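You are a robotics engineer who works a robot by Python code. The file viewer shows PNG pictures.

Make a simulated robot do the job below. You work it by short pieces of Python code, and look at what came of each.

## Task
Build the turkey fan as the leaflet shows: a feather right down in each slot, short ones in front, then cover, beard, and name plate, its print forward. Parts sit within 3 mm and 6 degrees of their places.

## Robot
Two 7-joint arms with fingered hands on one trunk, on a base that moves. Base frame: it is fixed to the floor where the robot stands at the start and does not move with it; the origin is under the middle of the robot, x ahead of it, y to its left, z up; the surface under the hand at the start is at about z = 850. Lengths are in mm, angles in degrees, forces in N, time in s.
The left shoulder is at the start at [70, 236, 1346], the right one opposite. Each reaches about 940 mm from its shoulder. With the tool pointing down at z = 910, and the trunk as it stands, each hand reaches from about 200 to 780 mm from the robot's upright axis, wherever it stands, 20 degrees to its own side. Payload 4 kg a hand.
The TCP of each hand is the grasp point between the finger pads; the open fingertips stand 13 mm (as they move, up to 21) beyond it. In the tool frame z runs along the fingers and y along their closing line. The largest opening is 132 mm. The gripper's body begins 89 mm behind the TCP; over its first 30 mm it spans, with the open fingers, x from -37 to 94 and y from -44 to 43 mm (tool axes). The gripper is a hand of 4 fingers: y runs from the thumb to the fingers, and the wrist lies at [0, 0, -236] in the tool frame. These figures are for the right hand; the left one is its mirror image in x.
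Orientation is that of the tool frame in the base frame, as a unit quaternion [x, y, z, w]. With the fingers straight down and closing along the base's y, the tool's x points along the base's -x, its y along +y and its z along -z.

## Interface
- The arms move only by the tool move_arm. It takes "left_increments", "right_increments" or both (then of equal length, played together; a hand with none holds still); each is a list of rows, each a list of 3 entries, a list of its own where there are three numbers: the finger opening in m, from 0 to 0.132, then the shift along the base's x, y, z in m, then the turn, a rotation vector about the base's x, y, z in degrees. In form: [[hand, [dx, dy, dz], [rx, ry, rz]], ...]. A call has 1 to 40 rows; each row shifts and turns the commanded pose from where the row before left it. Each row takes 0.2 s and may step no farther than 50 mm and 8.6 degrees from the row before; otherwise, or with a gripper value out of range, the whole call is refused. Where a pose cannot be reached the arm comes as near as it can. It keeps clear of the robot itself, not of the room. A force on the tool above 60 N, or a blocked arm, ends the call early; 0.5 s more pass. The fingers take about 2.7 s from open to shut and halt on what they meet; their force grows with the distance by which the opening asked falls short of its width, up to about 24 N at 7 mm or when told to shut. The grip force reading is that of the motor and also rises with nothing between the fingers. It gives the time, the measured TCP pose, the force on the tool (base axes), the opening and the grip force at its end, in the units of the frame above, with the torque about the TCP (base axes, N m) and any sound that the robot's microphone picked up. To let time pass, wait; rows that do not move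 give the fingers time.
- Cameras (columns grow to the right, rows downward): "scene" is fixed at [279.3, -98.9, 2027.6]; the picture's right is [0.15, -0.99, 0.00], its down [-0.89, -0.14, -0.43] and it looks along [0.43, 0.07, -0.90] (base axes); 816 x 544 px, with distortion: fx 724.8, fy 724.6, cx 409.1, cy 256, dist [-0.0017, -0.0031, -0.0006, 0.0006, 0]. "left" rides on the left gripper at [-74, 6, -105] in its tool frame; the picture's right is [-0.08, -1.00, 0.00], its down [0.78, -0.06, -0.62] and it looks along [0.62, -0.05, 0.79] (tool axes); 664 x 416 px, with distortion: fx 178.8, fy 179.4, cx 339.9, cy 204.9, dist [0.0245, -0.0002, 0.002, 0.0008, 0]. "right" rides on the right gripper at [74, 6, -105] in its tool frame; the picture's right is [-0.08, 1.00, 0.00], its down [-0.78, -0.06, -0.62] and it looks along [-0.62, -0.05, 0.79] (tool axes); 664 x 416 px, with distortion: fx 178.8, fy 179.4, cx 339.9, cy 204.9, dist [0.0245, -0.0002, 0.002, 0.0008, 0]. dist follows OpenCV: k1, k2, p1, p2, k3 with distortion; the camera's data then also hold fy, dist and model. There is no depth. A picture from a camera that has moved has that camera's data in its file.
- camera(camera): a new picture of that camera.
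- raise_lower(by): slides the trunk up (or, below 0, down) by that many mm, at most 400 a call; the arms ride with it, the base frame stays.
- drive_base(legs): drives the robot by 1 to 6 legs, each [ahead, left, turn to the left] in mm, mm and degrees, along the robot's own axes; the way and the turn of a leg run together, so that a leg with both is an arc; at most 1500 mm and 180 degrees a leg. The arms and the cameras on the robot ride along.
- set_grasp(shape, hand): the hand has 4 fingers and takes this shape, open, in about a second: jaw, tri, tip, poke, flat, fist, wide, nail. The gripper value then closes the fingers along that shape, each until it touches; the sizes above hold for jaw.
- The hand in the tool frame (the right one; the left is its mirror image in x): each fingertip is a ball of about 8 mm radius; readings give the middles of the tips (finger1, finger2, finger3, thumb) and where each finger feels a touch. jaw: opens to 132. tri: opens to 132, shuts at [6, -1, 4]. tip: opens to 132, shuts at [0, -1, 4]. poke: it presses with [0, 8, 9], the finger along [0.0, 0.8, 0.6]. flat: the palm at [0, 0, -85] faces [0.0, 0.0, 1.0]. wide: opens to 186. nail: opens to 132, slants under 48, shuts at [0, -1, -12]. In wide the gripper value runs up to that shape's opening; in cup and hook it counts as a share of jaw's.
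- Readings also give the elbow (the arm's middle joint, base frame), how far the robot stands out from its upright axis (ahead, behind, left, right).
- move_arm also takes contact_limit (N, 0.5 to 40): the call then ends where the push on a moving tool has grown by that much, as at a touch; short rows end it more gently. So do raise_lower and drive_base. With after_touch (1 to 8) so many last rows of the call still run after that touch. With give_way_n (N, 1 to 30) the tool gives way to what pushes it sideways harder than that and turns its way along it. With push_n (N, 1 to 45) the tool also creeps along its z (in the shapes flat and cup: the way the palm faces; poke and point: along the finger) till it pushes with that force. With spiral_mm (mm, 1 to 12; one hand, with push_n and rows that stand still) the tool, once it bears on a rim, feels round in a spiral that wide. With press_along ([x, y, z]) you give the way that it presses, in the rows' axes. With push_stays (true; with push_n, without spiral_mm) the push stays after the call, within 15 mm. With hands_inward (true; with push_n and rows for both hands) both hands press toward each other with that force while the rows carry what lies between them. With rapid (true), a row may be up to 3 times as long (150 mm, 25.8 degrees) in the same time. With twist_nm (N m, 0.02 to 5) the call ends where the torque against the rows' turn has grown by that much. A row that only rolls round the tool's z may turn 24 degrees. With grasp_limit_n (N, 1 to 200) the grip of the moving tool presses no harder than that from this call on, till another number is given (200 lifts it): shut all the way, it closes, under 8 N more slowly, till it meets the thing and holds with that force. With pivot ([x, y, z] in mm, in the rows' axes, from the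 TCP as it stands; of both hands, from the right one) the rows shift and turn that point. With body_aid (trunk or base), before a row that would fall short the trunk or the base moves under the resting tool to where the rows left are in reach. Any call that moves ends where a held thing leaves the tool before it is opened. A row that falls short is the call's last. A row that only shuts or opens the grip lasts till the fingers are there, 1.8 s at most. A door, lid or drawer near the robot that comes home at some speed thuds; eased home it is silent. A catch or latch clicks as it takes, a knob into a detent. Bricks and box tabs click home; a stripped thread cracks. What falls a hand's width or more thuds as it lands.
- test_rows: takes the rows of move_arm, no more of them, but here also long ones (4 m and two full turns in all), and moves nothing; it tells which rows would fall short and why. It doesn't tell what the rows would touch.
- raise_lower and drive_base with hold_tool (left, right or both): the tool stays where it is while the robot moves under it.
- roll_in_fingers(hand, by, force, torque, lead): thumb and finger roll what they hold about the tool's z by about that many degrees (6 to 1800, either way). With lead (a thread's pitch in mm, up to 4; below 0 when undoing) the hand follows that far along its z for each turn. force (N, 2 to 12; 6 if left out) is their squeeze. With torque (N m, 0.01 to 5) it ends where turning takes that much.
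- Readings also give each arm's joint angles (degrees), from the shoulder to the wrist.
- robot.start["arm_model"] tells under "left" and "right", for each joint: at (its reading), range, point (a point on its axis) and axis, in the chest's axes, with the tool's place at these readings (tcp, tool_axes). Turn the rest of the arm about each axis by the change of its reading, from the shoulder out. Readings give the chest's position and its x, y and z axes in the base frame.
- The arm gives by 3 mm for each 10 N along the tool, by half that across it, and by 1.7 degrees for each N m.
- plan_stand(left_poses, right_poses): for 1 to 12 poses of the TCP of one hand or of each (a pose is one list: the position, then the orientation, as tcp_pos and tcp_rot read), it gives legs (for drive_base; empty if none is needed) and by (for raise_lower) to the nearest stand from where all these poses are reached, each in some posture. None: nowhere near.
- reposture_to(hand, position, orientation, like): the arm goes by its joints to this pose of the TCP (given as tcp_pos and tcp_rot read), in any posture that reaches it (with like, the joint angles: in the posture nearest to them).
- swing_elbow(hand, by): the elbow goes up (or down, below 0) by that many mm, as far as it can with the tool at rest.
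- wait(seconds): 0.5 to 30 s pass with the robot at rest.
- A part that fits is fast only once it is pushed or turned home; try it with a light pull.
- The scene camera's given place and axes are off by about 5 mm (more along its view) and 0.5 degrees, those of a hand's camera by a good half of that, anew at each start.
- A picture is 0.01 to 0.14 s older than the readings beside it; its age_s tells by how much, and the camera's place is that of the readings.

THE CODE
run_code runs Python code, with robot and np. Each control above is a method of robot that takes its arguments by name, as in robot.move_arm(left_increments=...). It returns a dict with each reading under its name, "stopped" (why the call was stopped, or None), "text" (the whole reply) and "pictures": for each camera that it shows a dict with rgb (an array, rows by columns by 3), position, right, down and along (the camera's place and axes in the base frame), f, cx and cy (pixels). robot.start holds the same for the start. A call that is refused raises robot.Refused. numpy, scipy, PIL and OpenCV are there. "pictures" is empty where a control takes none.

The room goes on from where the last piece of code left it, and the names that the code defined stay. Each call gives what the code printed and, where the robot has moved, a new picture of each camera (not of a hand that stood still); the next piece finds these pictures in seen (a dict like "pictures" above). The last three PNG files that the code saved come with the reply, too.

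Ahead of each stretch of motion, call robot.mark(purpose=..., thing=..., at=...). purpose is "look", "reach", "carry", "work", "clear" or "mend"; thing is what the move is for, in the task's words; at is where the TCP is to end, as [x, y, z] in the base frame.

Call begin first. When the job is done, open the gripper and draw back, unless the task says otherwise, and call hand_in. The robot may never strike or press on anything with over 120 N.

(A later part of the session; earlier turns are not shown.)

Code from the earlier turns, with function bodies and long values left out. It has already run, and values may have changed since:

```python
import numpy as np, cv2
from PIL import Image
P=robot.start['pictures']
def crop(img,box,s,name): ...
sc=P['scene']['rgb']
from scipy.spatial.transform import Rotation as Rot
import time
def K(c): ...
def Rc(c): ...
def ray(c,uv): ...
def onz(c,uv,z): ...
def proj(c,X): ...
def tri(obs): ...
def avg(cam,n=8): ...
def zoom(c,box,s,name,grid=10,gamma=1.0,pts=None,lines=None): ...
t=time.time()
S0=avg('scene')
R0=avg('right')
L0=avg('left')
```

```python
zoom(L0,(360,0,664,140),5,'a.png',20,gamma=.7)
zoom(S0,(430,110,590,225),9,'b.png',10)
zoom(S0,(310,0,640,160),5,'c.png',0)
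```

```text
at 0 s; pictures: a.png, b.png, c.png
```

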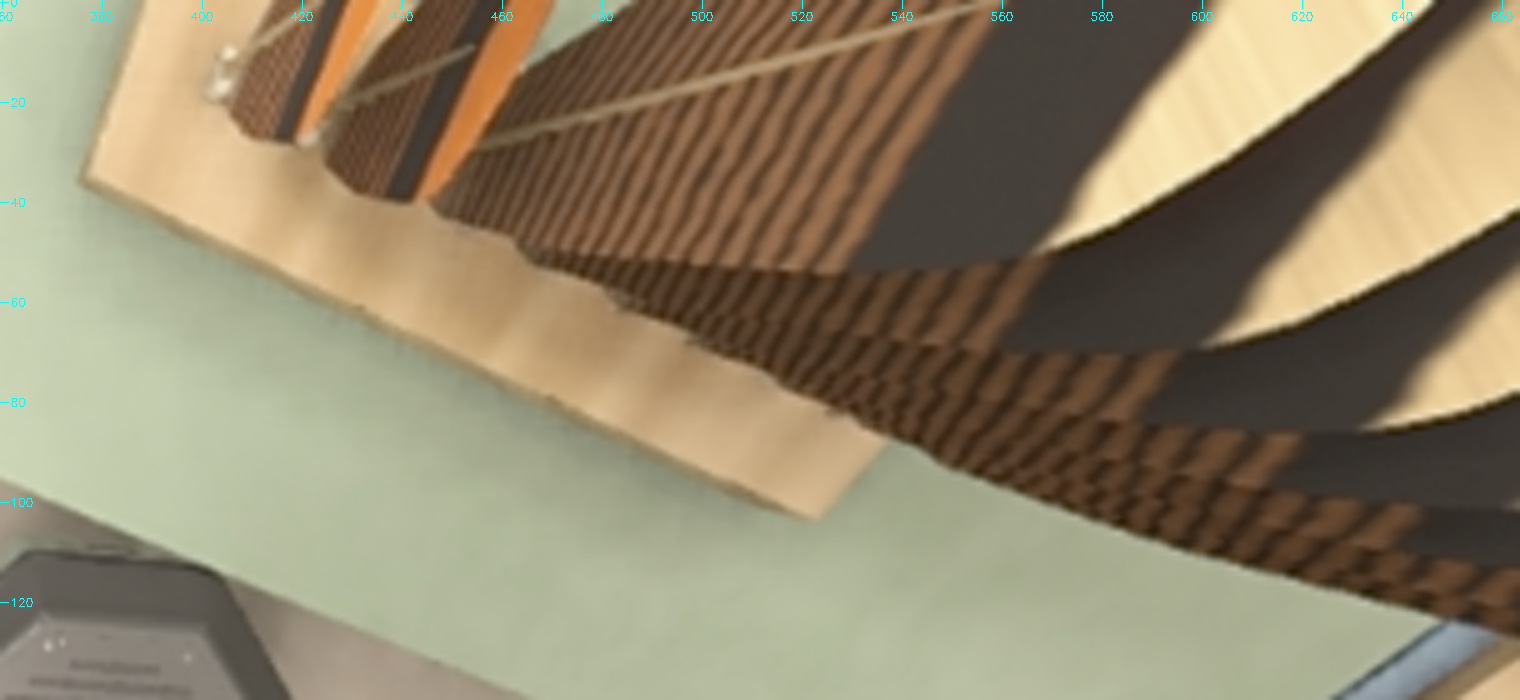

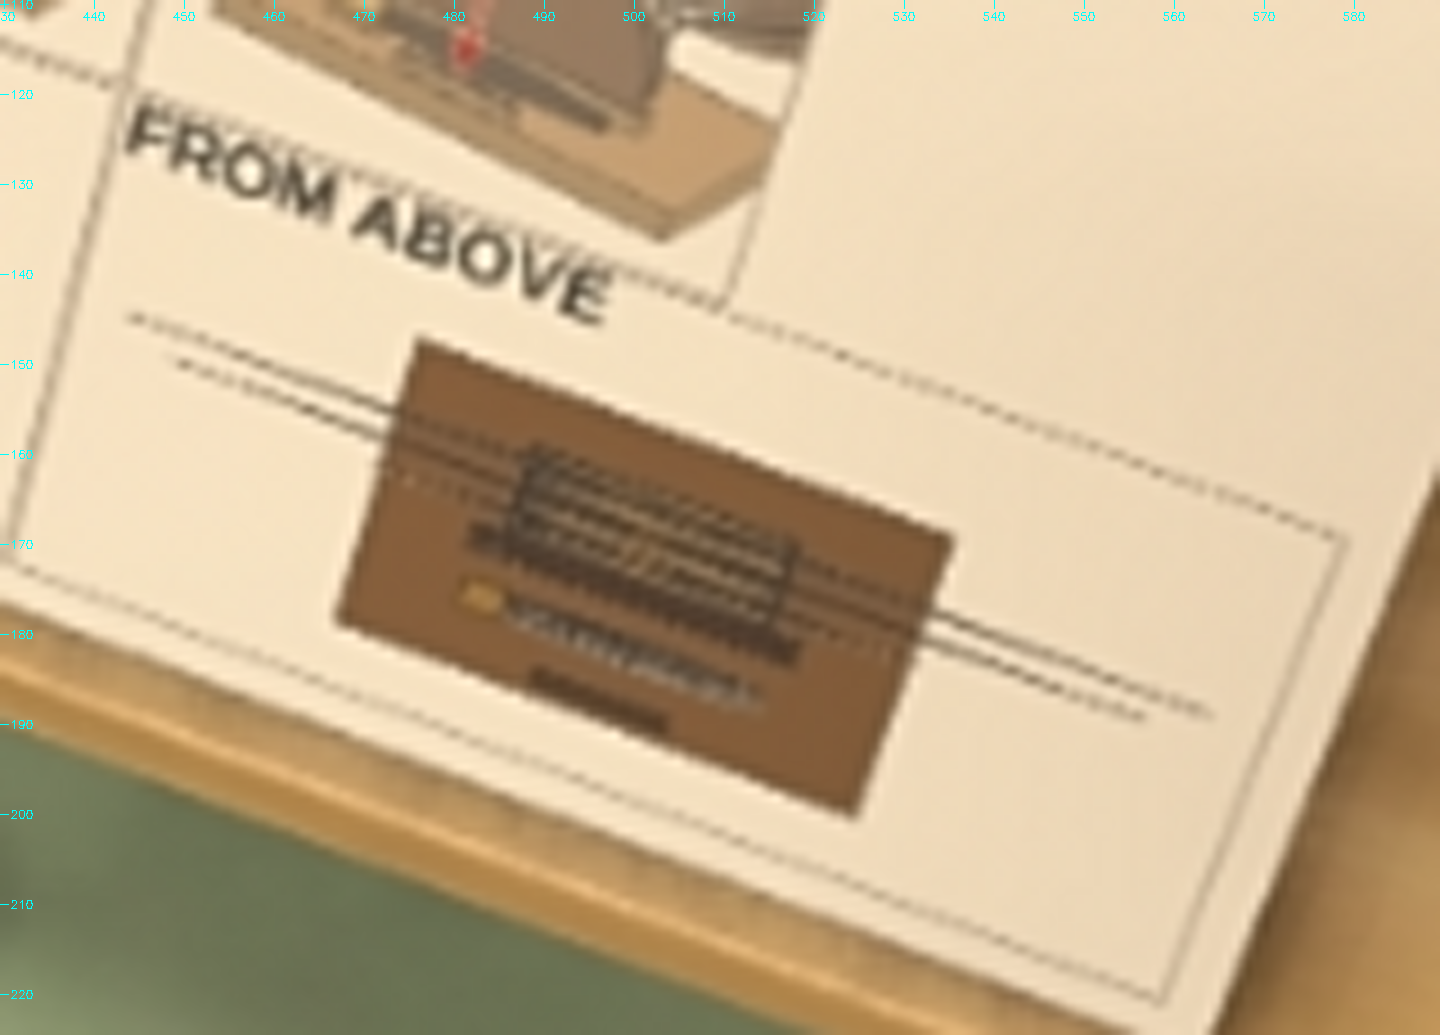

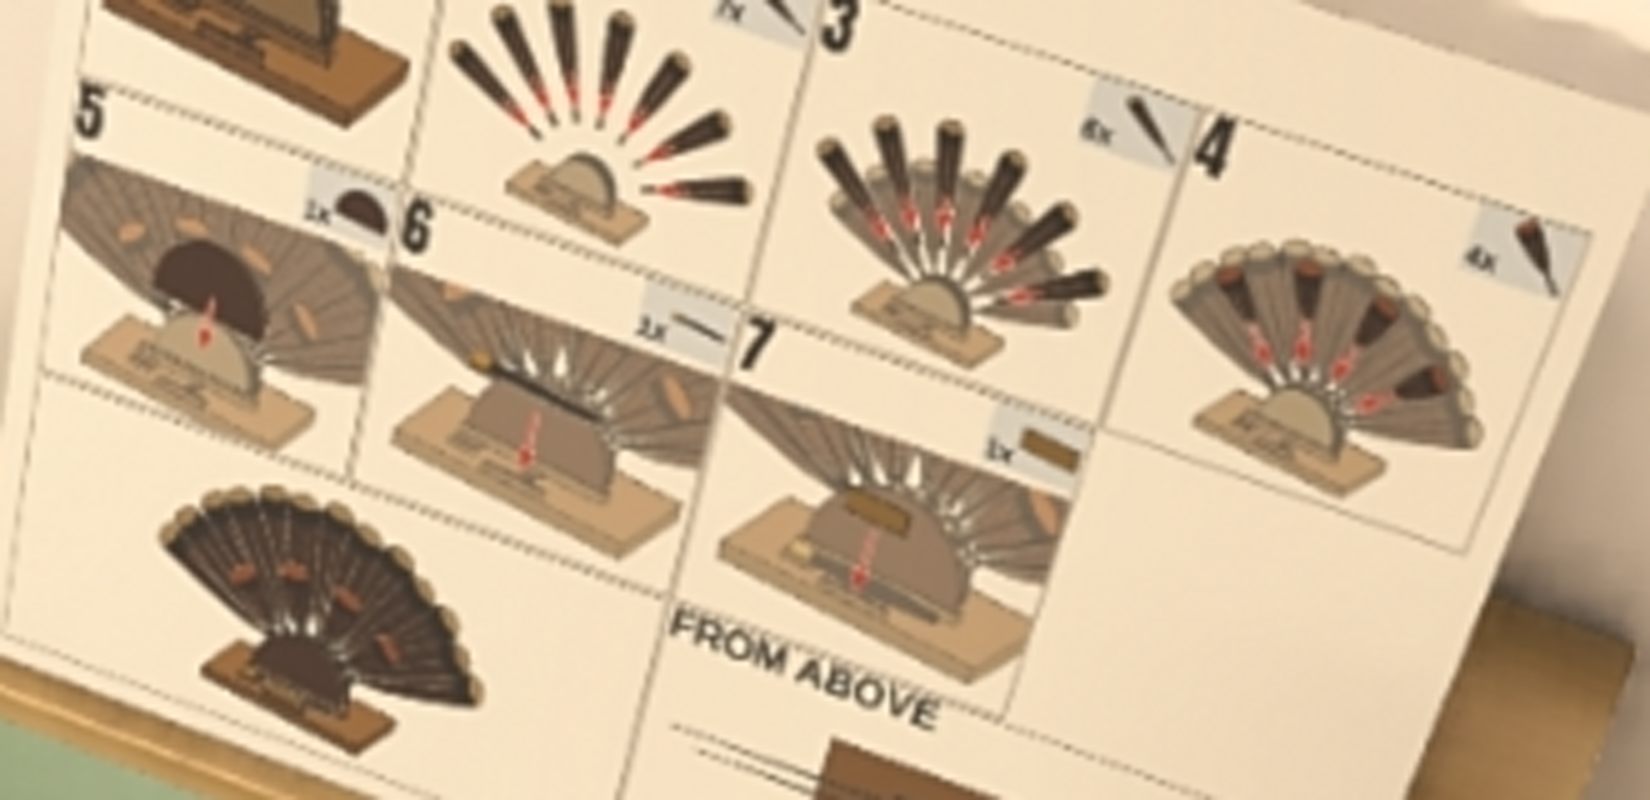

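```python
def T(name,*obs):
    X,e=tri(obs);print(name,X,e);return X
T('base BL',(S0,(391.3,264.3)),(R0,(402.5,208.2)))
T('slot b0',(S0,(477.5,298.5)),(R0,(360.3,212.4)))
T('slot b+1',(S0,(458.3,293.3)),(R0,(370.7,212)))
T('slot b-1',(S0,(496,306.5)),(R0,(349.2,210)))
T('slot b-2',(S0,(511.3,316.3)),(R0,(339.5,205)))
T('slot m+',(S0,(464,305.5)),(R0,(366.8,207.6)))
T('slot m-',(S0,(483.2,312.2)),(R0,(355.8,206.7)))
T('slot f+',(S0,(456.8,315)),(R0,(370.3,202.5)))
T('slot f-',(S0,(483.2,324)),(R0,(355,201)))
T('rack2 FR',(S0,(444.3,495.5)),(R0,(358.7,88.5)),(L0,(523.3,103.2)))
T('rack2 BR',(S0,(462,452.5)),(R0,(352,121)))
T('rack2 FL',(S0,(243.3,402.3)),(R0,(498.7,116.7)),(L0,(375.8,35)))
T('holder FL',(S0,(605,318)),(R0,(294.5,203.5)))
T('holder BL',(S0,(613.5,291.5)),(R0,(294.5,217)))
T('cover L',(S0,(599,287.3)),(R0,(301.3,216.3)))
T('beard tip',(S0,(424.5,206.3)),(R0,(387,233)))
T('f2 long 6 (last)',(S0,(426.3,391)),(R0,(412,180)))
for uv in [(153,320),(188.5,336),(289,172.5)]: print('rack1',onz(S0,uv,880))
for uv in [(193.5,341.8),(291.5,182)]: print('rack1 bottom',onz(S0,uv,850))
for uv in [(187.3,303.3),(198.3,285.5),(209.3,268),(219.7,250.7),(230,234),(240.5,217.5),(250.5,202),(260.5,186.5)]: print(onz(S0,uv,880))
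print()
for uv in [(435,465),(413.5,455),(392,446),(370.5,437),(349.5,427),(328.5,418),(307.5,409)]: print(onz(S0,uv,890))
```

```text
base BL [807.77  20.2  858.04] [array([-3.05,  1.73]), array([-1.44,  1.08])]
slot b0 [ 727.98 -137.67  956.69] [array([-1.38,  0.2 ]), array([-0.71,  0.27])]
slot b+1 [ 734.5  -106.13  950.44] [array([-1.55,  0.38]), array([-0.79,  0.38])]
slot b-1 [ 722.68 -169.47  948.37] [array([-0.89,  0.02]), array([-0.46,  0.14])]
slot b-2 [ 719.16 -197.9   925.34] [array([-0.46, -0.05]), array([-0.24,  0.06])]
slot m+ [ 714.09 -118.06  953.16] [array([-1.3 ,  0.29]), array([-0.67,  0.31])]
slot m- [ 707.65 -149.86  953.45] [array([-1.05,  0.11]), array([-0.54,  0.2 ])]
slot f+ [ 695.92 -108.56  953.6 ] [array([-1.44,  0.41]), array([-0.76,  0.4 ])]
slot f- [ 688.75 -151.85  950.92] [array([-1.25,  0.15]), array([-0.66,  0.25])]
rack2 FR [ 431.55 -130.84  885.79] [array([1.18, 0.34]), array([0.18, 3.83]), array([-3.24,  3.42])]
rack2 BR [ 504.46 -147.96  839.6 ] [array([-1.32,  2.08]), array([-0.56,  1.54])]
rack2 FL [521.92 211.02 873.46] [array([-1.58,  2.64]), array([-2.04,  3.65]), array([-0.43,  2.48])]
holder FL [ 784.73 -375.33  815.23] [array([0.82, 0.43]), array([0.43, 0.12])]
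holder BL [ 823.95 -379.35  848.25] [array([ 0.03, -0.02]), array([0.02, 0.01])]
cover L [ 834.46 -357.11  834.44] [array([0.23, 0.07]), array([0.12, 0.03])]
beard tip [940.49 -21.65 850.04] [array([-2.21,  0.7 ]), array([-0.96,  0.48])]
f2 long 6 (last) [ 513.87  -81.68 1146.51] [array([-2.  ,  1.78]), array([-1.75,  1.91])]
rack1 [638.39 393.4  880.  ]
rack1 [620.06 326.18 880.  ]
rack1 [958.62 231.81 880.  ]
rack1 bottom [620.18 325.92 850.  ]
rack1 bottom [956.45 231.06 850.  ]
[676.57 344.76 880.  ]
[711.41 335.34 880.  ]
[746.5  325.55 880.  ]
[781.86 316.48 880.  ]
[816.83 307.07 880.  ]
[852.25 296.99 880.  ]
[886.29 287.06 880.  ]
[921.05 276.93 880.  ]

[ 473.45 -108.98  890.  ]
[483.26 -74.23 890.  ]
[491.67 -39.33 890.  ]
[500.18  -4.05 890.  ]
[510.42  31.13 890.  ]
[519.24  66.42 890.  ]
[528.15 102.09 890.  ]
at 0 s; pictures: none, as the robot has not moved
```

```python
def onplane(c,uv,p0,n):
    d=ray(c,uv);o=np.array(c['position'],float);n=np.array(n,float)
    return np.squeeze(o+d*(((np.array(p0)-o)@n)/(d@n))[:,None])
u1=np.array([921.05-676.57,276.93-344.76,0]);u1/=np.linalg.norm(u1);print(u1,np.degrees(np.arctan2(u1[1],u1[0])))
w1=np.array([-u1[1],u1[0],0])
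def rel(p0,uvs):
    for uv in uvs:
        X=onplane(S0,uv,p0,u1);print(uv,'w %.1f z %.1f'%((X-p0)@w1,X[2]))
print('short');rel(np.array([676.57,344.76,880]),[(143.5,262),(176,277),(160,267),(178.5,280),(185.5,297),(181,298),(182,300),(186,301),(164,275)])
print('long');rel(np.array([746.5,325.55,880]),[(139,176.5),(158,179.5),(178,193.5),(167,201),(207,256),(197,256),(205.5,262),(203,264),(208,265.5),(192.5,219),(170,222)])
print('table front',onz(S0,[(0,370),(240,477),(370,541)],850))
print('table back',onz(S0,[(232,73),(610,215),(750,268)],850))
print('shelf',onz(S0,[(287,130),(591,246)],950),T('shelf FR',(S0,(592,244)),(R0,(306,260))))
print('mount',onz(S0,[(391.3,264.3),(348,365)],866),onz(R0,[(402.5,208.2),(305.5,198),(307.5,139)],866))
print('beard',onz(S0,[(322,187.5),(338,189),(424.5,206.3)],858))
print('holder',onz(S0,[(605,318),(613.5,291.5),(700,321.5),(693,349)],870))
print('plate',onz(S0,[(628.5,314.5),(675.5,331.5)],870))
zoom(S0,(170,225,240,315),14,'a.png',5)
zoom(L0,(385,0,465,50),16,'b.png',5)
zoom(S0,(0,270,200,470),6,'c.png',20)
```

```text
[ 0.96 -0.27  0.  ] -15.506462148294013
short
(143.5, 262) w 35.7 z 1014.4
(176, 277) w -21.9 z 1010.7
(160, 267) w 1.2 z 1026.8
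(178.5, 280) w -22.8 z 1000.1
(185.5, 297) w -8.3 z 916.4
(181, 298) w 7.0 z 896.8
(182, 300) w 8.5 z 886.3
(186, 301) w -1.2 z 891.6
(164, 275) w 6.5 z 992.1
long
(139, 176.5) w 34.7 z 1157.3
(158, 179.5) w -3.1 z 1174.6
(178, 193.5) w -28.6 z 1154.6
(167, 201) w 5.4 z 1109.4
(207, 256) w -12.7 z 939.3
(197, 256) w 13.7 z 916.6
(205.5, 262) w 0.6 z 904.1
(203, 264) w 10.6 z 887.1
(208, 265.5) w -0.5 z 890.8
(192.5, 219) w -28.9 z 1080.5
(170, 222) w 29.1 z 1026.7
table front [[522.1  633.38 850.  ]
 [415.04 191.3  850.  ]
 [353.76 -27.31 850.  ]]
table back [[1192.48  409.49  850.  ]
 [ 976.69 -367.5   850.  ]
 [ 906.08 -618.45  850.  ]]
shelf FR [ 796.05 -294.92 1064.34] [array([0.7, 0.2]), array([0.39, 0.02])]
shelf [[1004.3   235.24  950.  ]
 [ 853.67 -315.57  950.  ]] [ 796.05 -294.92 1064.34]
mount [[808.37  14.58 866.  ]
 [615.67  55.53 866.  ]] [[ 796.4    21.65  866.  ]
 [ 726.09 -314.62  866.  ]
 [ 530.7  -270.43  866.  ]]
beard [[948.83 169.63 858.  ]
 [950.2  139.35 858.  ]
 [938.16 -26.03 858.  ]]
holder [[ 762.54 -361.44  870.  ]
 [ 813.93 -374.13  870.  ]
 [ 780.69 -520.99  870.  ]
 [ 729.41 -508.56  870.  ]]
plate [[ 775.03 -400.78  870.  ]
 [ 756.21 -479.83  870.  ]]
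at 0 s; pictures: a.png, b.png, c.png
```

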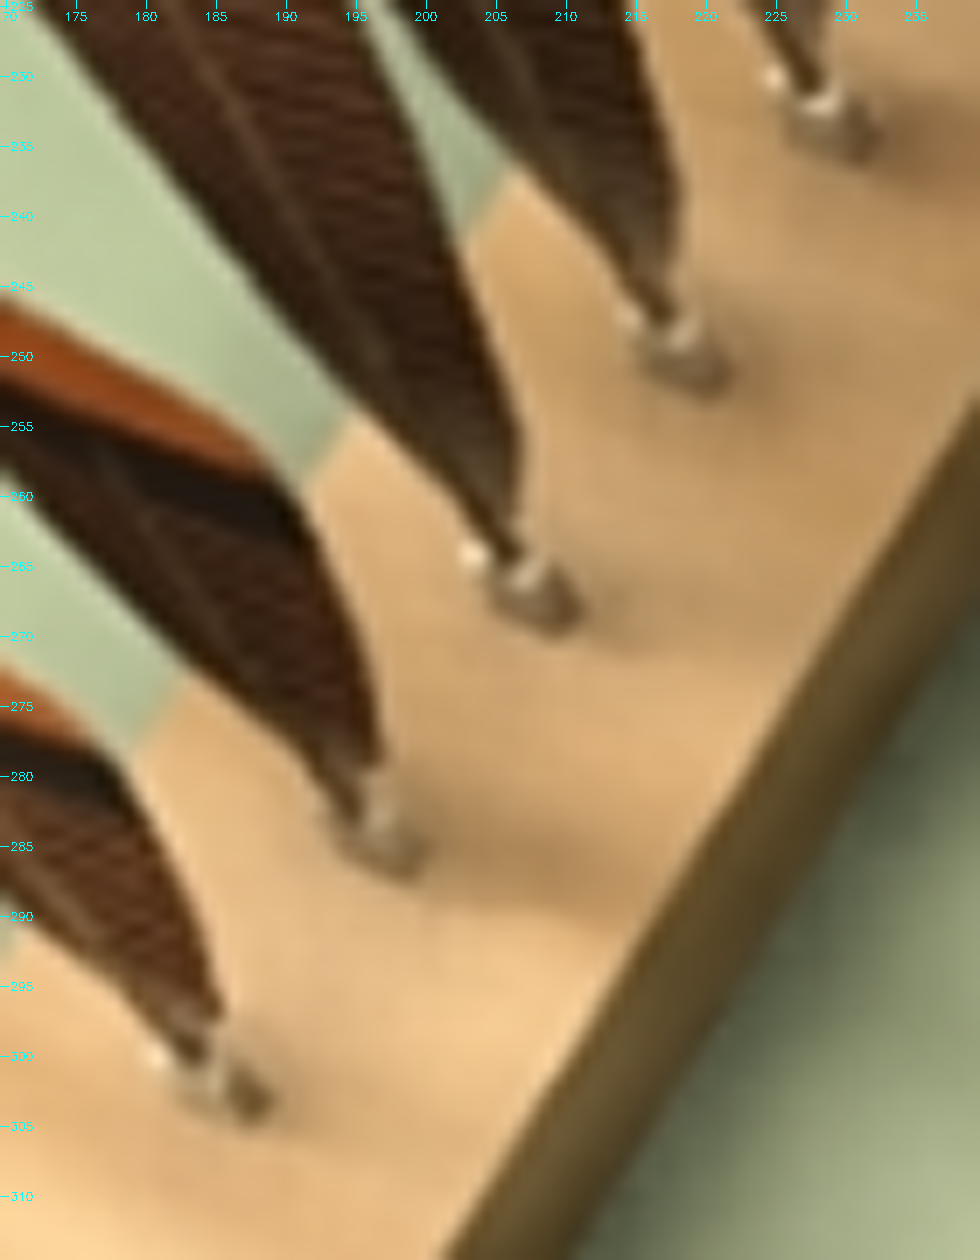

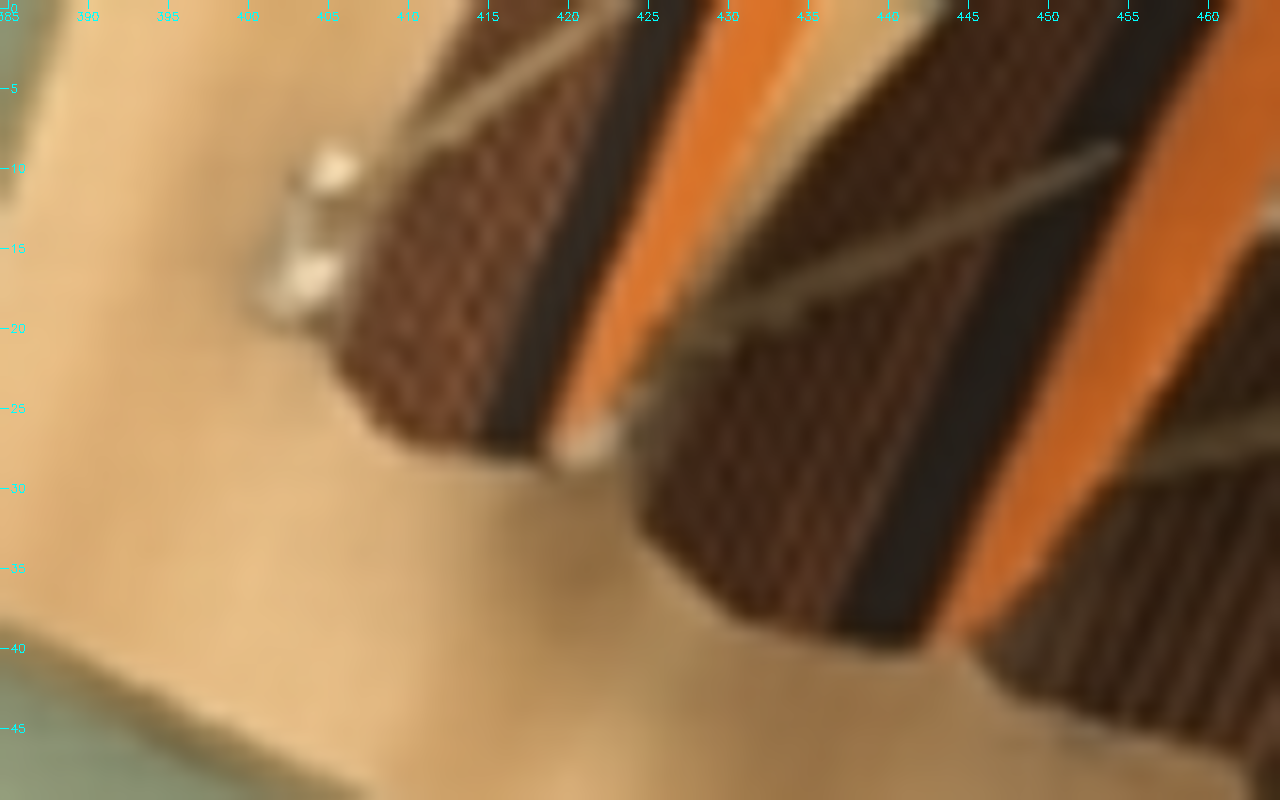

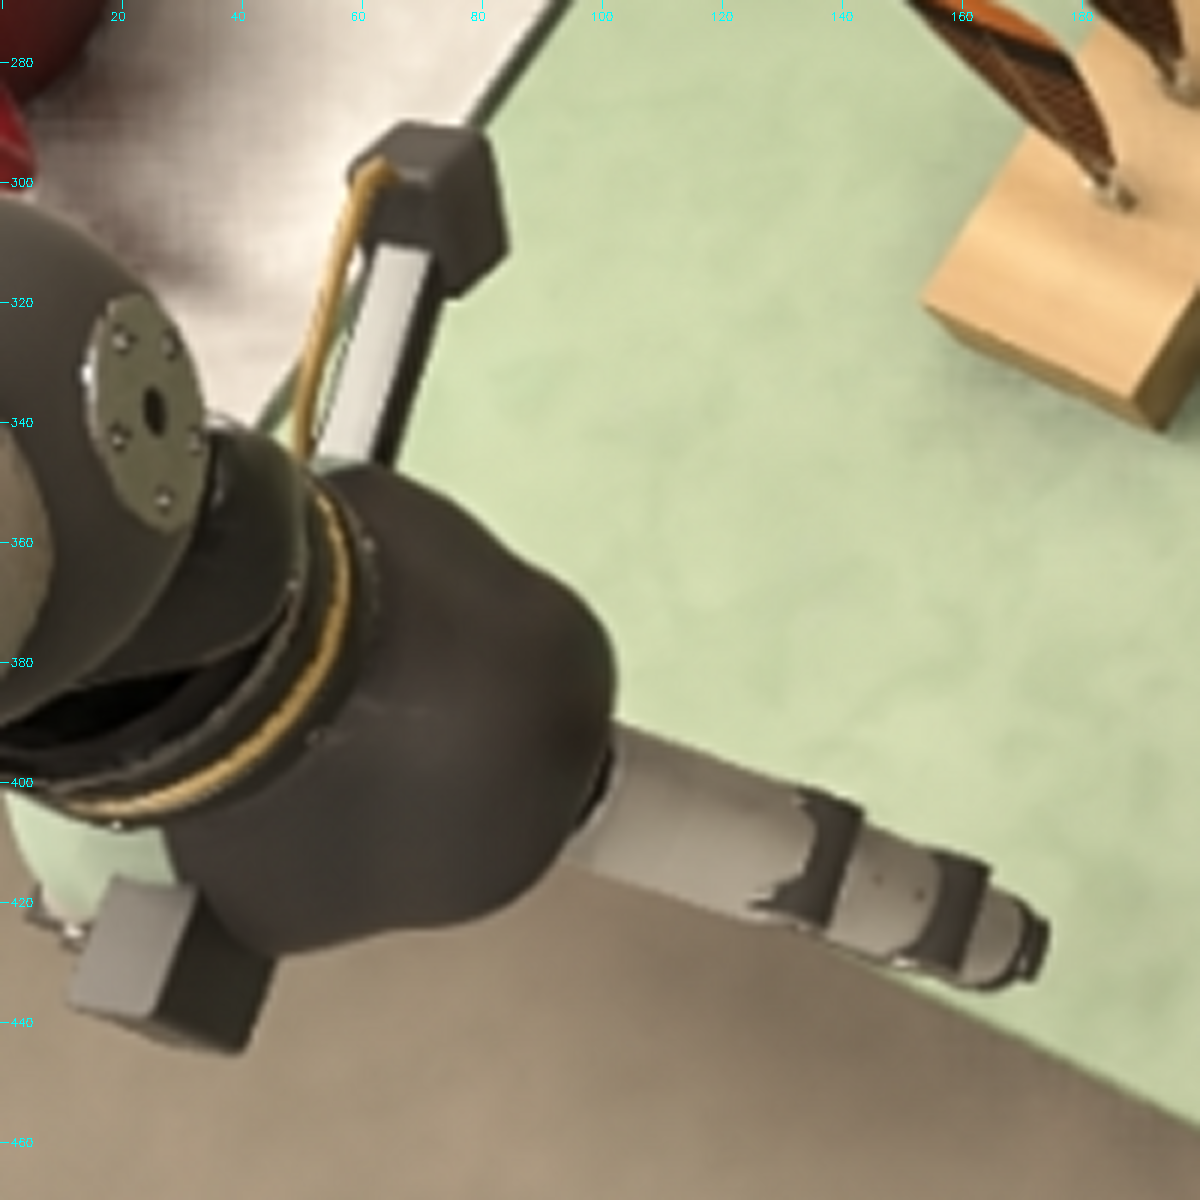

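```python
zoom(L0,(300,60,664,416),4,'a.png',20,gamma=.8)
zoom(R0,(280,0,480,60),7,'b.png',20,gamma=.8)
print(onz(L0,[(335,140),(365,110),(403,113),(419,141),(410,170),(355,186),(335,165)],200))
def quat(x=None,y=None,z=None):
    z=np.array(z,float);z/=np.linalg.norm(z)
    if y is not None:
        y=np.array(y,float);y=y-z*(y@z);y/=np.linalg.norm(y);x=np.cross(y,z)
    else:
        x=np.array(x,float);x=x-z*(x@z);x/=np.linalg.norm(x);y=np.cross(z,x)
    return Rot.from_matrix(np.c_[x,y,z])
def pose(p,R): return [float(a) for a in p]+[float(a) for a in R.as_quat()]
dn=[0,0,-1]
for sg in (1,-1):
    for p in ([746,325,1150],[816,307,1150],[921,277,1150]):
        r=robot.plan_stand(left_poses=[pose(p,quat(y=sg*u1,z=dn))]);print(sg,p,r['text'])
nM=np.array([.975,-.22,0]);sM=np.array([.22,.975,0]);Z=np.array([0,0,1.])
C=np.array([728,-137.7,872.])
for sg in (1,-1):
    ps=[]
    for a in (-67,-45,-22,0,22,45,67):
        e=np.cos(np.radians(a))*Z+np.sin(np.radians(a))*sM
        ps.append(pose(C+e*360,quat(y=sg*nM,z=-e)))
    print(robot.plan_stand(right_poses=ps[:4])['text'])
    print(robot.plan_stand(left_poses=ps[3:])['text'])
    print(robot.plan_stand(right_poses=ps[:4],left_poses=ps[4:])['text'])
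```

```text
[[ 100.92  276.43  200.  ]
 [ 282.79  115.85  200.  ]
 [ 283.8  -104.86  200.  ]
 [ 135.19 -253.2   200.  ]
 [ -66.02 -262.14  200.  ]
 [-227.28  105.25  200.  ]
 [ -69.23  265.73  200.  ]]
1 [746, 325, 1150] legs: [[150.0, 0.0, 0.0]]
by: 0.0
1 [816, 307, 1150] legs: [[225.0, 0.0, 0.0]]
by: 0.0
1 [921, 277, 1150] legs: [[300.0, 150.0, 0.0]]
by: 0.0
-1 [746, 325, 1150] legs: [[150.0, 0.0, 0.0]]
by: 0.0
-1 [816, 307, 1150] legs: [[225.0, 0.0, 0.0]]
by: 0.0
-1 [921, 277, 1150] legs: [[300.0, 150.0, 0.0]]
by: 0.0
legs: [[150.0, -75.0, 0.0]]
by: 0.0
legs: [[225.0, 0.0, 0.0], [0.0, 0.0, -15.0]]
by: -100.0
legs: [[225.0, 0.0, 0.0]]
by: -100.0
legs: [[150.0, -75.0, 0.0]]
by: 0.0
legs: [[225.0, 0.0, 0.0], [0.0, 0.0, -15.0]]
by: -100.0
legs: [[225.0, 0.0, 0.0]]
by: -100.0
at 0 s; pictures: scene, a.png, b.png
```

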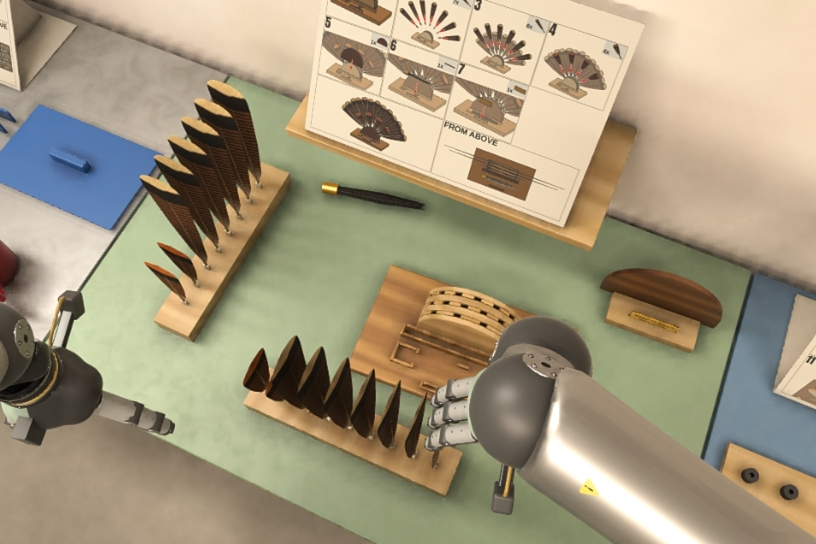

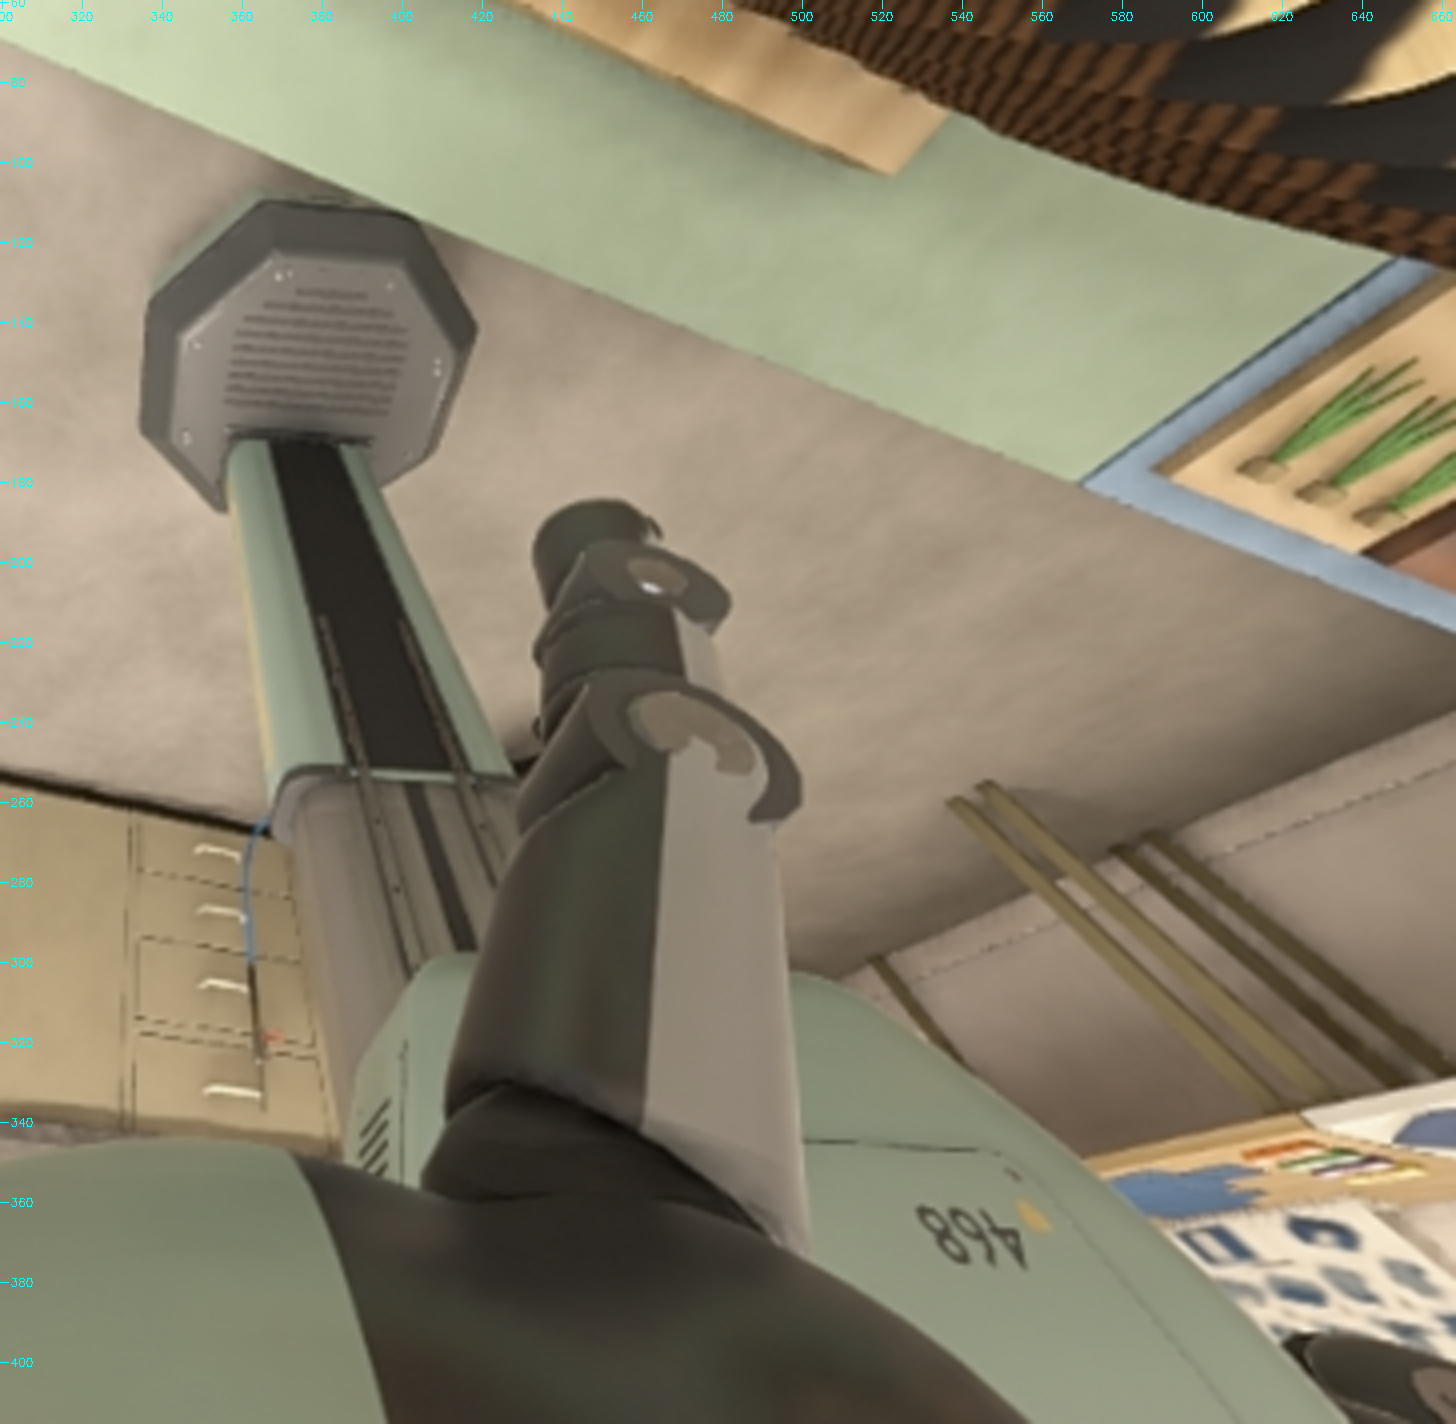

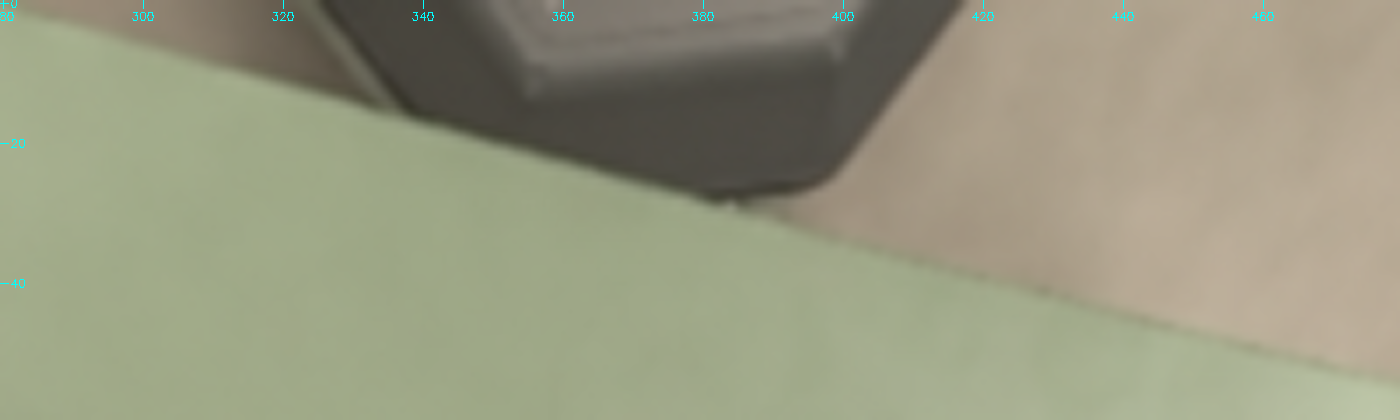

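```python
from scipy.optimize import least_squares
AM=robot.start['arm_model']
def fk(hand,q):
    m=AM[hand];Rm=np.eye(3);t=np.zeros(3);pts=[]
    for i in range(7):
        p=np.array(m['point'][i]);a=np.array(m['axis'][i]);a=a/np.linalg.norm(a)
        pts.append(Rm@p+t)
        Ri=cv2.Rodrigues(a*np.radians(q[i]-m['at'][i]))[0]
        t=Rm@(p-Ri@p)+t;Rm=Rm@Ri
    return Rm@np.array(m['tcp'])+t,Rm@np.array(m['tool_axes']).T,np.array(pts)
def chestT(x,y,h,z): return np.array([x,y,0])+Rot.from_euler('z',h,degrees=True).apply([4,0,0])+[0,0,z],Rot.from_euler('z',h,degrees=True).as_matrix()
def ik(hand,p,R,ch,q0=None,wq=1e-3):
    c,Rch=ch;pl=Rch.T@(np.array(p)-c);Rl=Rch.T@R.as_matrix()
    m=AM[hand];lo,hi=np.array(m['range']).T
    q0=np.array(m['at'] if q0 is None else q0,float);q0=np.clip(q0,lo+1.01,hi-1.01)
    def f(q):
        t,Rm,_=fk(hand,q)
        return np.r_[t-pl,200*cv2.Rodrigues(Rm@Rl.T)[0].ravel(),wq*(q-q0),0.3*((q-(lo+hi)/2)/((hi-lo)/2))**3]
    s=least_squares(f,q0,bounds=(lo+1,hi-1),max_nfev=60)
    t,Rm,pts=fk(hand,s.x)
    return s.x,np.linalg.norm(s.fun[:6]),pts@Rch.T+c
st=robot.start
for h in('left','right'):
    print(fk(h,st[h+'_joint angles'])[0]+st['chest position'],st[h+'_tcp_pos'])
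    print(fk(h,[0,0,0,2,0,0,0]))
    m=AM[h];print(fk(h,m['at'])[2])
print(st['text'][:200])
import inspect
print([a for a in dir(robot) if not a.startswith('_')])
```

```text
[ 402.55  267.38 1239.03] [405.1, 266.0, 1237.9]
(array([  89.63,  235.2 , -942.53]), array([[ 0.  ,  1.  ,  0.04],
       [ 1.  , -0.  ,  0.  ],
       [ 0.  ,  0.04, -1.  ]]), array([[  66.3 ,  161.8 ,    0.5 ],
       [  66.31,  235.  ,    0.5 ],
       [  66.56,  234.99, -103.74],
       [  98.65,  235.07, -346.8 ],
       [  77.85,  235.16, -627.96],
       [  80.75,  235.17, -706.4 ],
       [  82.88,  235.18, -761.36]]))
[[ 66.3 161.8   0.5]
 [ 66.3 235.    0.5]
 [ 87.7 304.6  75.1]
 [165.4 452.9 254.2]
 [348.3 248.5 189. ]
 [397.4 266.6 130.5]
 [397.6 266.6  75.5]]
[ 449.64 -175.38 1260.68] [453.6, -175.0, 1259.1]
(array([  89.58, -235.66, -942.69]), array([[ 0.  ,  1.  ,  0.04],
       [ 1.  , -0.  ,  0.  ],
       [ 0.  ,  0.04, -1.  ]]), array([[  66.3 , -162.7 ,    0.4 ],
       [  66.28, -236.  ,    0.39],
       [  66.56, -235.95, -103.79],
       [  98.59, -235.85, -346.87],
       [  77.74, -235.77, -628.06],
       [  80.69, -235.77, -706.55],
       [  82.79, -235.71, -761.51]]))
[[  66.3 -162.7    0.4]
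 [  66.3 -236.     0.4]
 [ 116.4 -293.6   71.3]
 [ 254.6 -405.2  240.3]
 [ 394.2 -162.   210.9]
 [ 444.6 -176.   152.3]
 [ 444.8 -176.    97.3]]
clock: 0.0
left_tcp_pos: [405.1, 266.0, 1237.9]
left_tcp_rot: [0.0, 1.0, 0.0, 0.0]
left_wrist_force: [-0.6, 0.9, 0.5]
left_ft_torque: [0.01, -0.01, -0.04]
left_grip_width: 131.8
left_gripper_force: 0.
['Refused', 'start']
at 0 s; pictures: none, as the robot has not moved
```

```python
from scipy.spatial.transform import Slerp
ST=dict(robot.start)
GR={'left':.132,'right':.132}
def cur(h): return np.array(ST[h+'_tcp_pos'],float),Rot.from_quat(ST[h+'_tcp_rot'])
def upd(r):
    global ST
    ST=dict(ST);ST.update({k:v for k,v in r.items() if k!='pictures'});return r
def dense(wps,blend):
    # wps: list of (p,R,g); returns dense samples with rounded corners
    n=len(wps);P=[np.array(w[0],float) for w in wps];Rs=[w[1] for w in wps];G=[w[2] for w in wps]
    def seg(i,t):
        return (P[i]+(P[i+1]-P[i])*t, Rot.from_rotvec((Rs[i+1]*Rs[i].inv()).as_rotvec()*t)*Rs[i], G[i]+(G[i+1]-G[i])*t)
    def mix(a,b,t): return (a[0]+(b[0]-a[0])*t,Rot.from_rotvec((b[1]*a[1].inv()).as_rotvec()*t)*a[1],a[2]+(b[2]-a[2])*t)
    Ls=[max(np.linalg.norm(P[i+1]-P[i]),1e-6) for i in range(n-1)]
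    bl=blend if isinstance(blend,(list,tuple)) else [blend]*(n-2)
    out=[];t0=0
    for i in range(n-1):
        t1=1-min(.5,bl[i]/Ls[i]) if i<n-2 else 1
        for t in np.linspace(t0,t1,30): out.append(seg(i,t)+(i,))
        if i<n-2:
            t0=min(.5,bl[i]/Ls[i+1]);a=seg(i,t1);b=seg(i,1);c=seg(i+1,t0)
            for t in np.linspace(0,1,20)[1:-1]: out.append(mix(mix(a,b,t),mix(b,c,t),t)+(i if t<.5 else i+1,))
    return out
def plan(h,wps,v=40,w=7,blend=60,n=None,start=None,acc=3):
    p,R=cur(h) if start is None else start
    W=[(p,R,GR[h])]
    for x in wps: W.append((np.array(x[0],float),x[1],x[2] if len(x)>2 and x[2] is not None else W[-1][2]))
    D=dense(W,blend)
    vs=v if isinstance(v,(list,tuple)) else [v]*(len(W)-1)
    ds=np.array([max(np.linalg.norm(b[0]-a[0])/vs[b[3]],np.degrees((b[1]*a[1].inv()).magnitude())/w,1e-7) for a,b in zip(D[:-1],D[1:])])
    s=np.r_[0,np.cumsum(ds)];S=s[-1]
    N=n or max(1,int(np.ceil(S+min(acc,S)*.999)))
    k=np.arange(N)+.5;a_=min(acc,N/2);sp=np.minimum(1,np.minimum(k,N-k)/a_);u=np.r_[0,np.cumsum(sp)]/sp.sum()*S
    out=[]
    for x in u:
        i=min(np.searchsorted(s,x,side='right')-1,len(D)-2);t=np.clip((x-s[i])/ds[i],0,1);a,b=D[i],D[i+1]
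        out.append((a[0]+(b[0]-a[0])*t,Rot.from_rotvec((b[1]*a[1].inv()).as_rotvec()*t)*a[1],a[2]+(b[2]-a[2])*t))
    return out
def rows(pl):
    return [[round(float(b[2]),4),[float(x) for x in (b[0]-a[0])/1000],[float(x) for x in np.degrees((b[1]*a[1].inv()).as_rotvec())]] for a,b in zip(pl[:-1],pl[1:])]
def both(pls):
    n=max(len(p) for p in pls.values())
    return {h+'_increments':rows(p+[p[-1]]*(n-len(p))) for h,p in pls.items()}
def test(**pls):
    r=robot.test_rows(**both(pls));print(r['text']);return r
def brief(r,hs):
    print('stopped:',r['stopped'],'clock',r.get('clock'))
    for h in hs:
        print(h,'pos',r[h+'_tcp_pos'],'rot',r[h+'_tcp_rot'],'F',r[h+'_wrist_force'],'w',r[h+'_grip_width'],'gf',r[h+'_gripper_force'],'q',r[h+'_joint angles'],'elbow',r[h+'_elbow'])
def go(kw=None,verbose=False,**pls):
    r=upd(robot.move_arm(**both(pls),**(kw or {})))
    for h,p in pls.items():
        GR[h]=p[-1][2];pp,RR=cur(h)
        print(h,'rows',len(p)-1,'err',pp-p[-1][0],np.degrees((RR*p[-1][1].inv()).as_rotvec()))
    if verbose: print(r['text'])
    else: brief(r,pls.keys())
    return r
def dirv(az,el): 
    az,el=np.radians([az,el]);return np.array([np.cos(az)*np.cos(el),np.sin(az)*np.cos(el),np.sin(el)])
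RA=quat(x=-Z,z=dirv(-30,-40))
pA=np.array([400,330,1040.])
pl=plan('left',[(pA,RA)])
print(len(pl));test(left=pl)
print(ik('left',pA,RA,chestT(0,0,0,1345)))
print('cam',pA+RA.apply([-74,6,-105]))
```

```text
13
left hand would fall short: row 6, 7, 8, 9, 10, 11 (row 6: joint 4 at its end (1 is at the shoulder); short by 22.0 mm and 6.0 degrees; another posture of the arm reaches the last pose; with body_aid the robot looks for a place from which the rows are in reach)
left fingertips at the last pose, as now bent (base frame): [[452.0, 386.0, 1054.0], [439.0, 393.0, 1036.0], [426.0, 401.0, 1019.0], [363.0, 264.0, 1037.0]]
(array([ -65.  ,   74.42,   58.27,  143.  ,  -52.3 ,  -15.34, -171.  ]), np.float64(54.87944030913202), array([[  70.3 ,  161.8 , 1345.5 ],
       [  70.28,  235.  , 1345.51],
       [  44.87,  335.41, 1333.66],
       [  16.07,  576.8 , 1301.97],
       [ 252.81,  423.73, 1300.61],
       [ 284.03,  384.7 , 1240.09],
       [ 314.17,  369.34, 1196.72]]))
cam [ 374.54  351.63 1164.18]
at 0 s; pictures: scene
```

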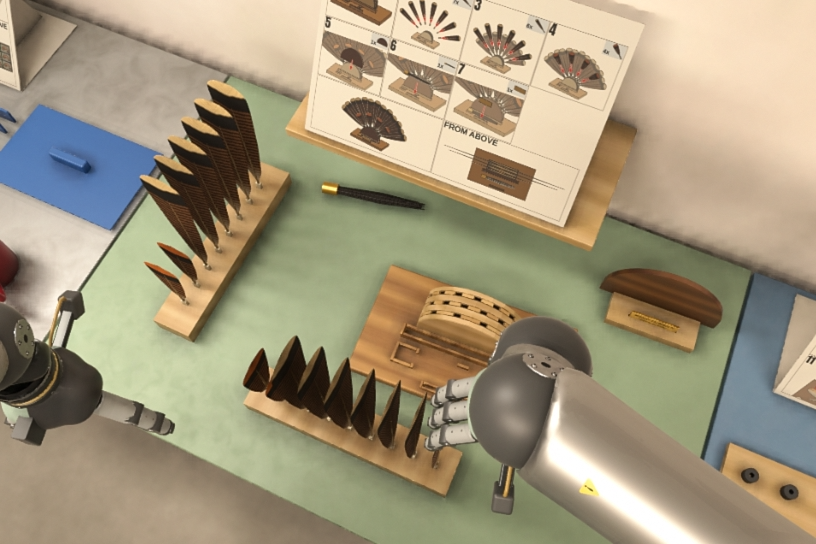

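```python
RA=quat(x=[-1,0,0],z=[0.3,-0.45,-0.84])
pA=np.array([310,400,1060.])
pl=plan('left',[(pA,RA)])
print(len(pl));test(left=pl)
print(ik('left',pA,RA,chestT(0,0,0,1345)))
print('cam',pA+RA.apply([-74,6,-105]))
def camat(h,p,R):
    c0=robot.start['pictures'][h];p0=np.array(robot.start[h+'_tcp_pos']);R0_=Rot.from_quat(robot.start[h+'_tcp_rot'])
    D=R*R0_.inv();c={k:v for k,v in c0.items() if k!='rgb'}
    c['position']=np.array(p)+D.apply(c0['position']-p0)
    for k in('right','down','along'):c[k]=D.apply(c0[k])
    return c
c=camat('left',pA,RA)
print(proj(c,[[430,266,850],[600,100,0],[500,0,0],[600,300,0],[545,175,890],[676,345,890]]))
```

```text
11
every row is in reach
left fingertips at the last pose, as now bent (base frame): [[332.0, 467.0, 1027.0], [310.0, 464.0, 1021.0], [288.0, 461.0, 1015.0], [310.0, 332.0, 1092.0]]
(array([  64.28,  120.14,  -80.16,  133.64,  -46.51,   21.59, -155.77]), np.float64(0.0006016308340460765), array([[  70.3 ,  161.8 , 1345.5 ],
       [  70.33,  235.  , 1345.52],
       [  23.13,  325.17, 1368.09],
       [ -60.56,  550.96, 1414.13],
       [ 205.81,  514.46, 1329.3 ],
       [ 239.03,  506.53, 1258.63],
       [ 255.51,  481.71, 1212.4 ]]))
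cam [ 349.05  463.08 1165.04]
[[ 354.21   89.95]
 [ 298.42   86.09]
 [ 314.54  108.81]
 [ 259.94   77.53]
 [ 423.45   11.1 ]
 [ 334.87 -303.01]]
at 0 s; pictures: scene
```

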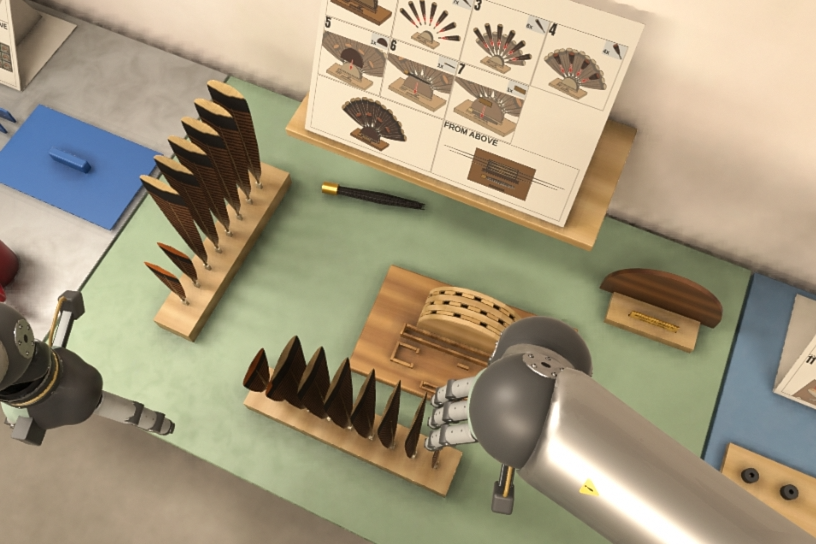

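```python
robot.mark(purpose='look',thing='room under the table for the base',at=pA.tolist())
r=go(left=plan('left',[(pA,RA,.016)]),verbose=True)
L1=avg('left',3)
zoom(L1,(130,0,560,260),3,'a.png',20,gamma=.6)
```

```text
left rows 10 err [-1.   1.7 -2.4] [ 0.3  -0.06  0.06]
clock: 4.1
left_tcp_pos: [309.0, 401.7, 1057.6]
left_tcp_rot: [-0.037, 0.959, -0.238, 0.148]
left_wrist_force: [-1.0, 0.7, -0.3]
left_ft_torque: [0.02, 0.02, 0.02]
left_grip_width: 16.5
left_gripper_force: 0.1
left_shape: jaw
left_fingertips: [[-22.5, 16.0, 5.1], [0.8, 15.3, 4.7], [22.5, 14.7, 4.9], [0.1, -16.6, 2.8]]
left_joint angles: [47.9, 122.9, -72.4, 134.5, -35.0, 22.5, -154.1]
left_elbow: [-42.9, 541.9, 1465.1]
right_tcp_pos: [451.7, -173.7, 1259.7]
right_tcp_rot: [0.0, 1.0, -0.001, -0.001]
right_wrist_force: [-0.2, 0.5, -0.6]
right_ft_torque: [0.03, 0.0, 0.0]
right_grip_width: 132.0
right_gripper_force: 0.0
right_shape: jaw
right_fingertips: [[22.7, 73.8, 5.5], [-0.2, 74.2, 4.8], [-22.0, 74.0, 5.3], [-0.2, -74.9, 4.4]]
right_joint angles: [-35.5, 146.6, 60.6, 114.2, -76.0, 41.6, 74.2]
right_elbow: [260.6, -402.4, 1586.0]
left joints allow a turn about the tool's z of: [20.0, -330.0]
trunk travel left (down, up): [-825.0, 115.0]
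robot x, y, heading: [-0.5, 1.1, 0.1]
stands out: [504.0, 288.0, 614.0, 480.0]
chest position: [3.0, 1.5, 1344.3]
chest axes: [[1.0, 0.0, -0.0018], [0.0, 1.0, -0.001], [0.0018, 0.001, 1.0]]
at 4 s; pictures: scene, left, a.png
```

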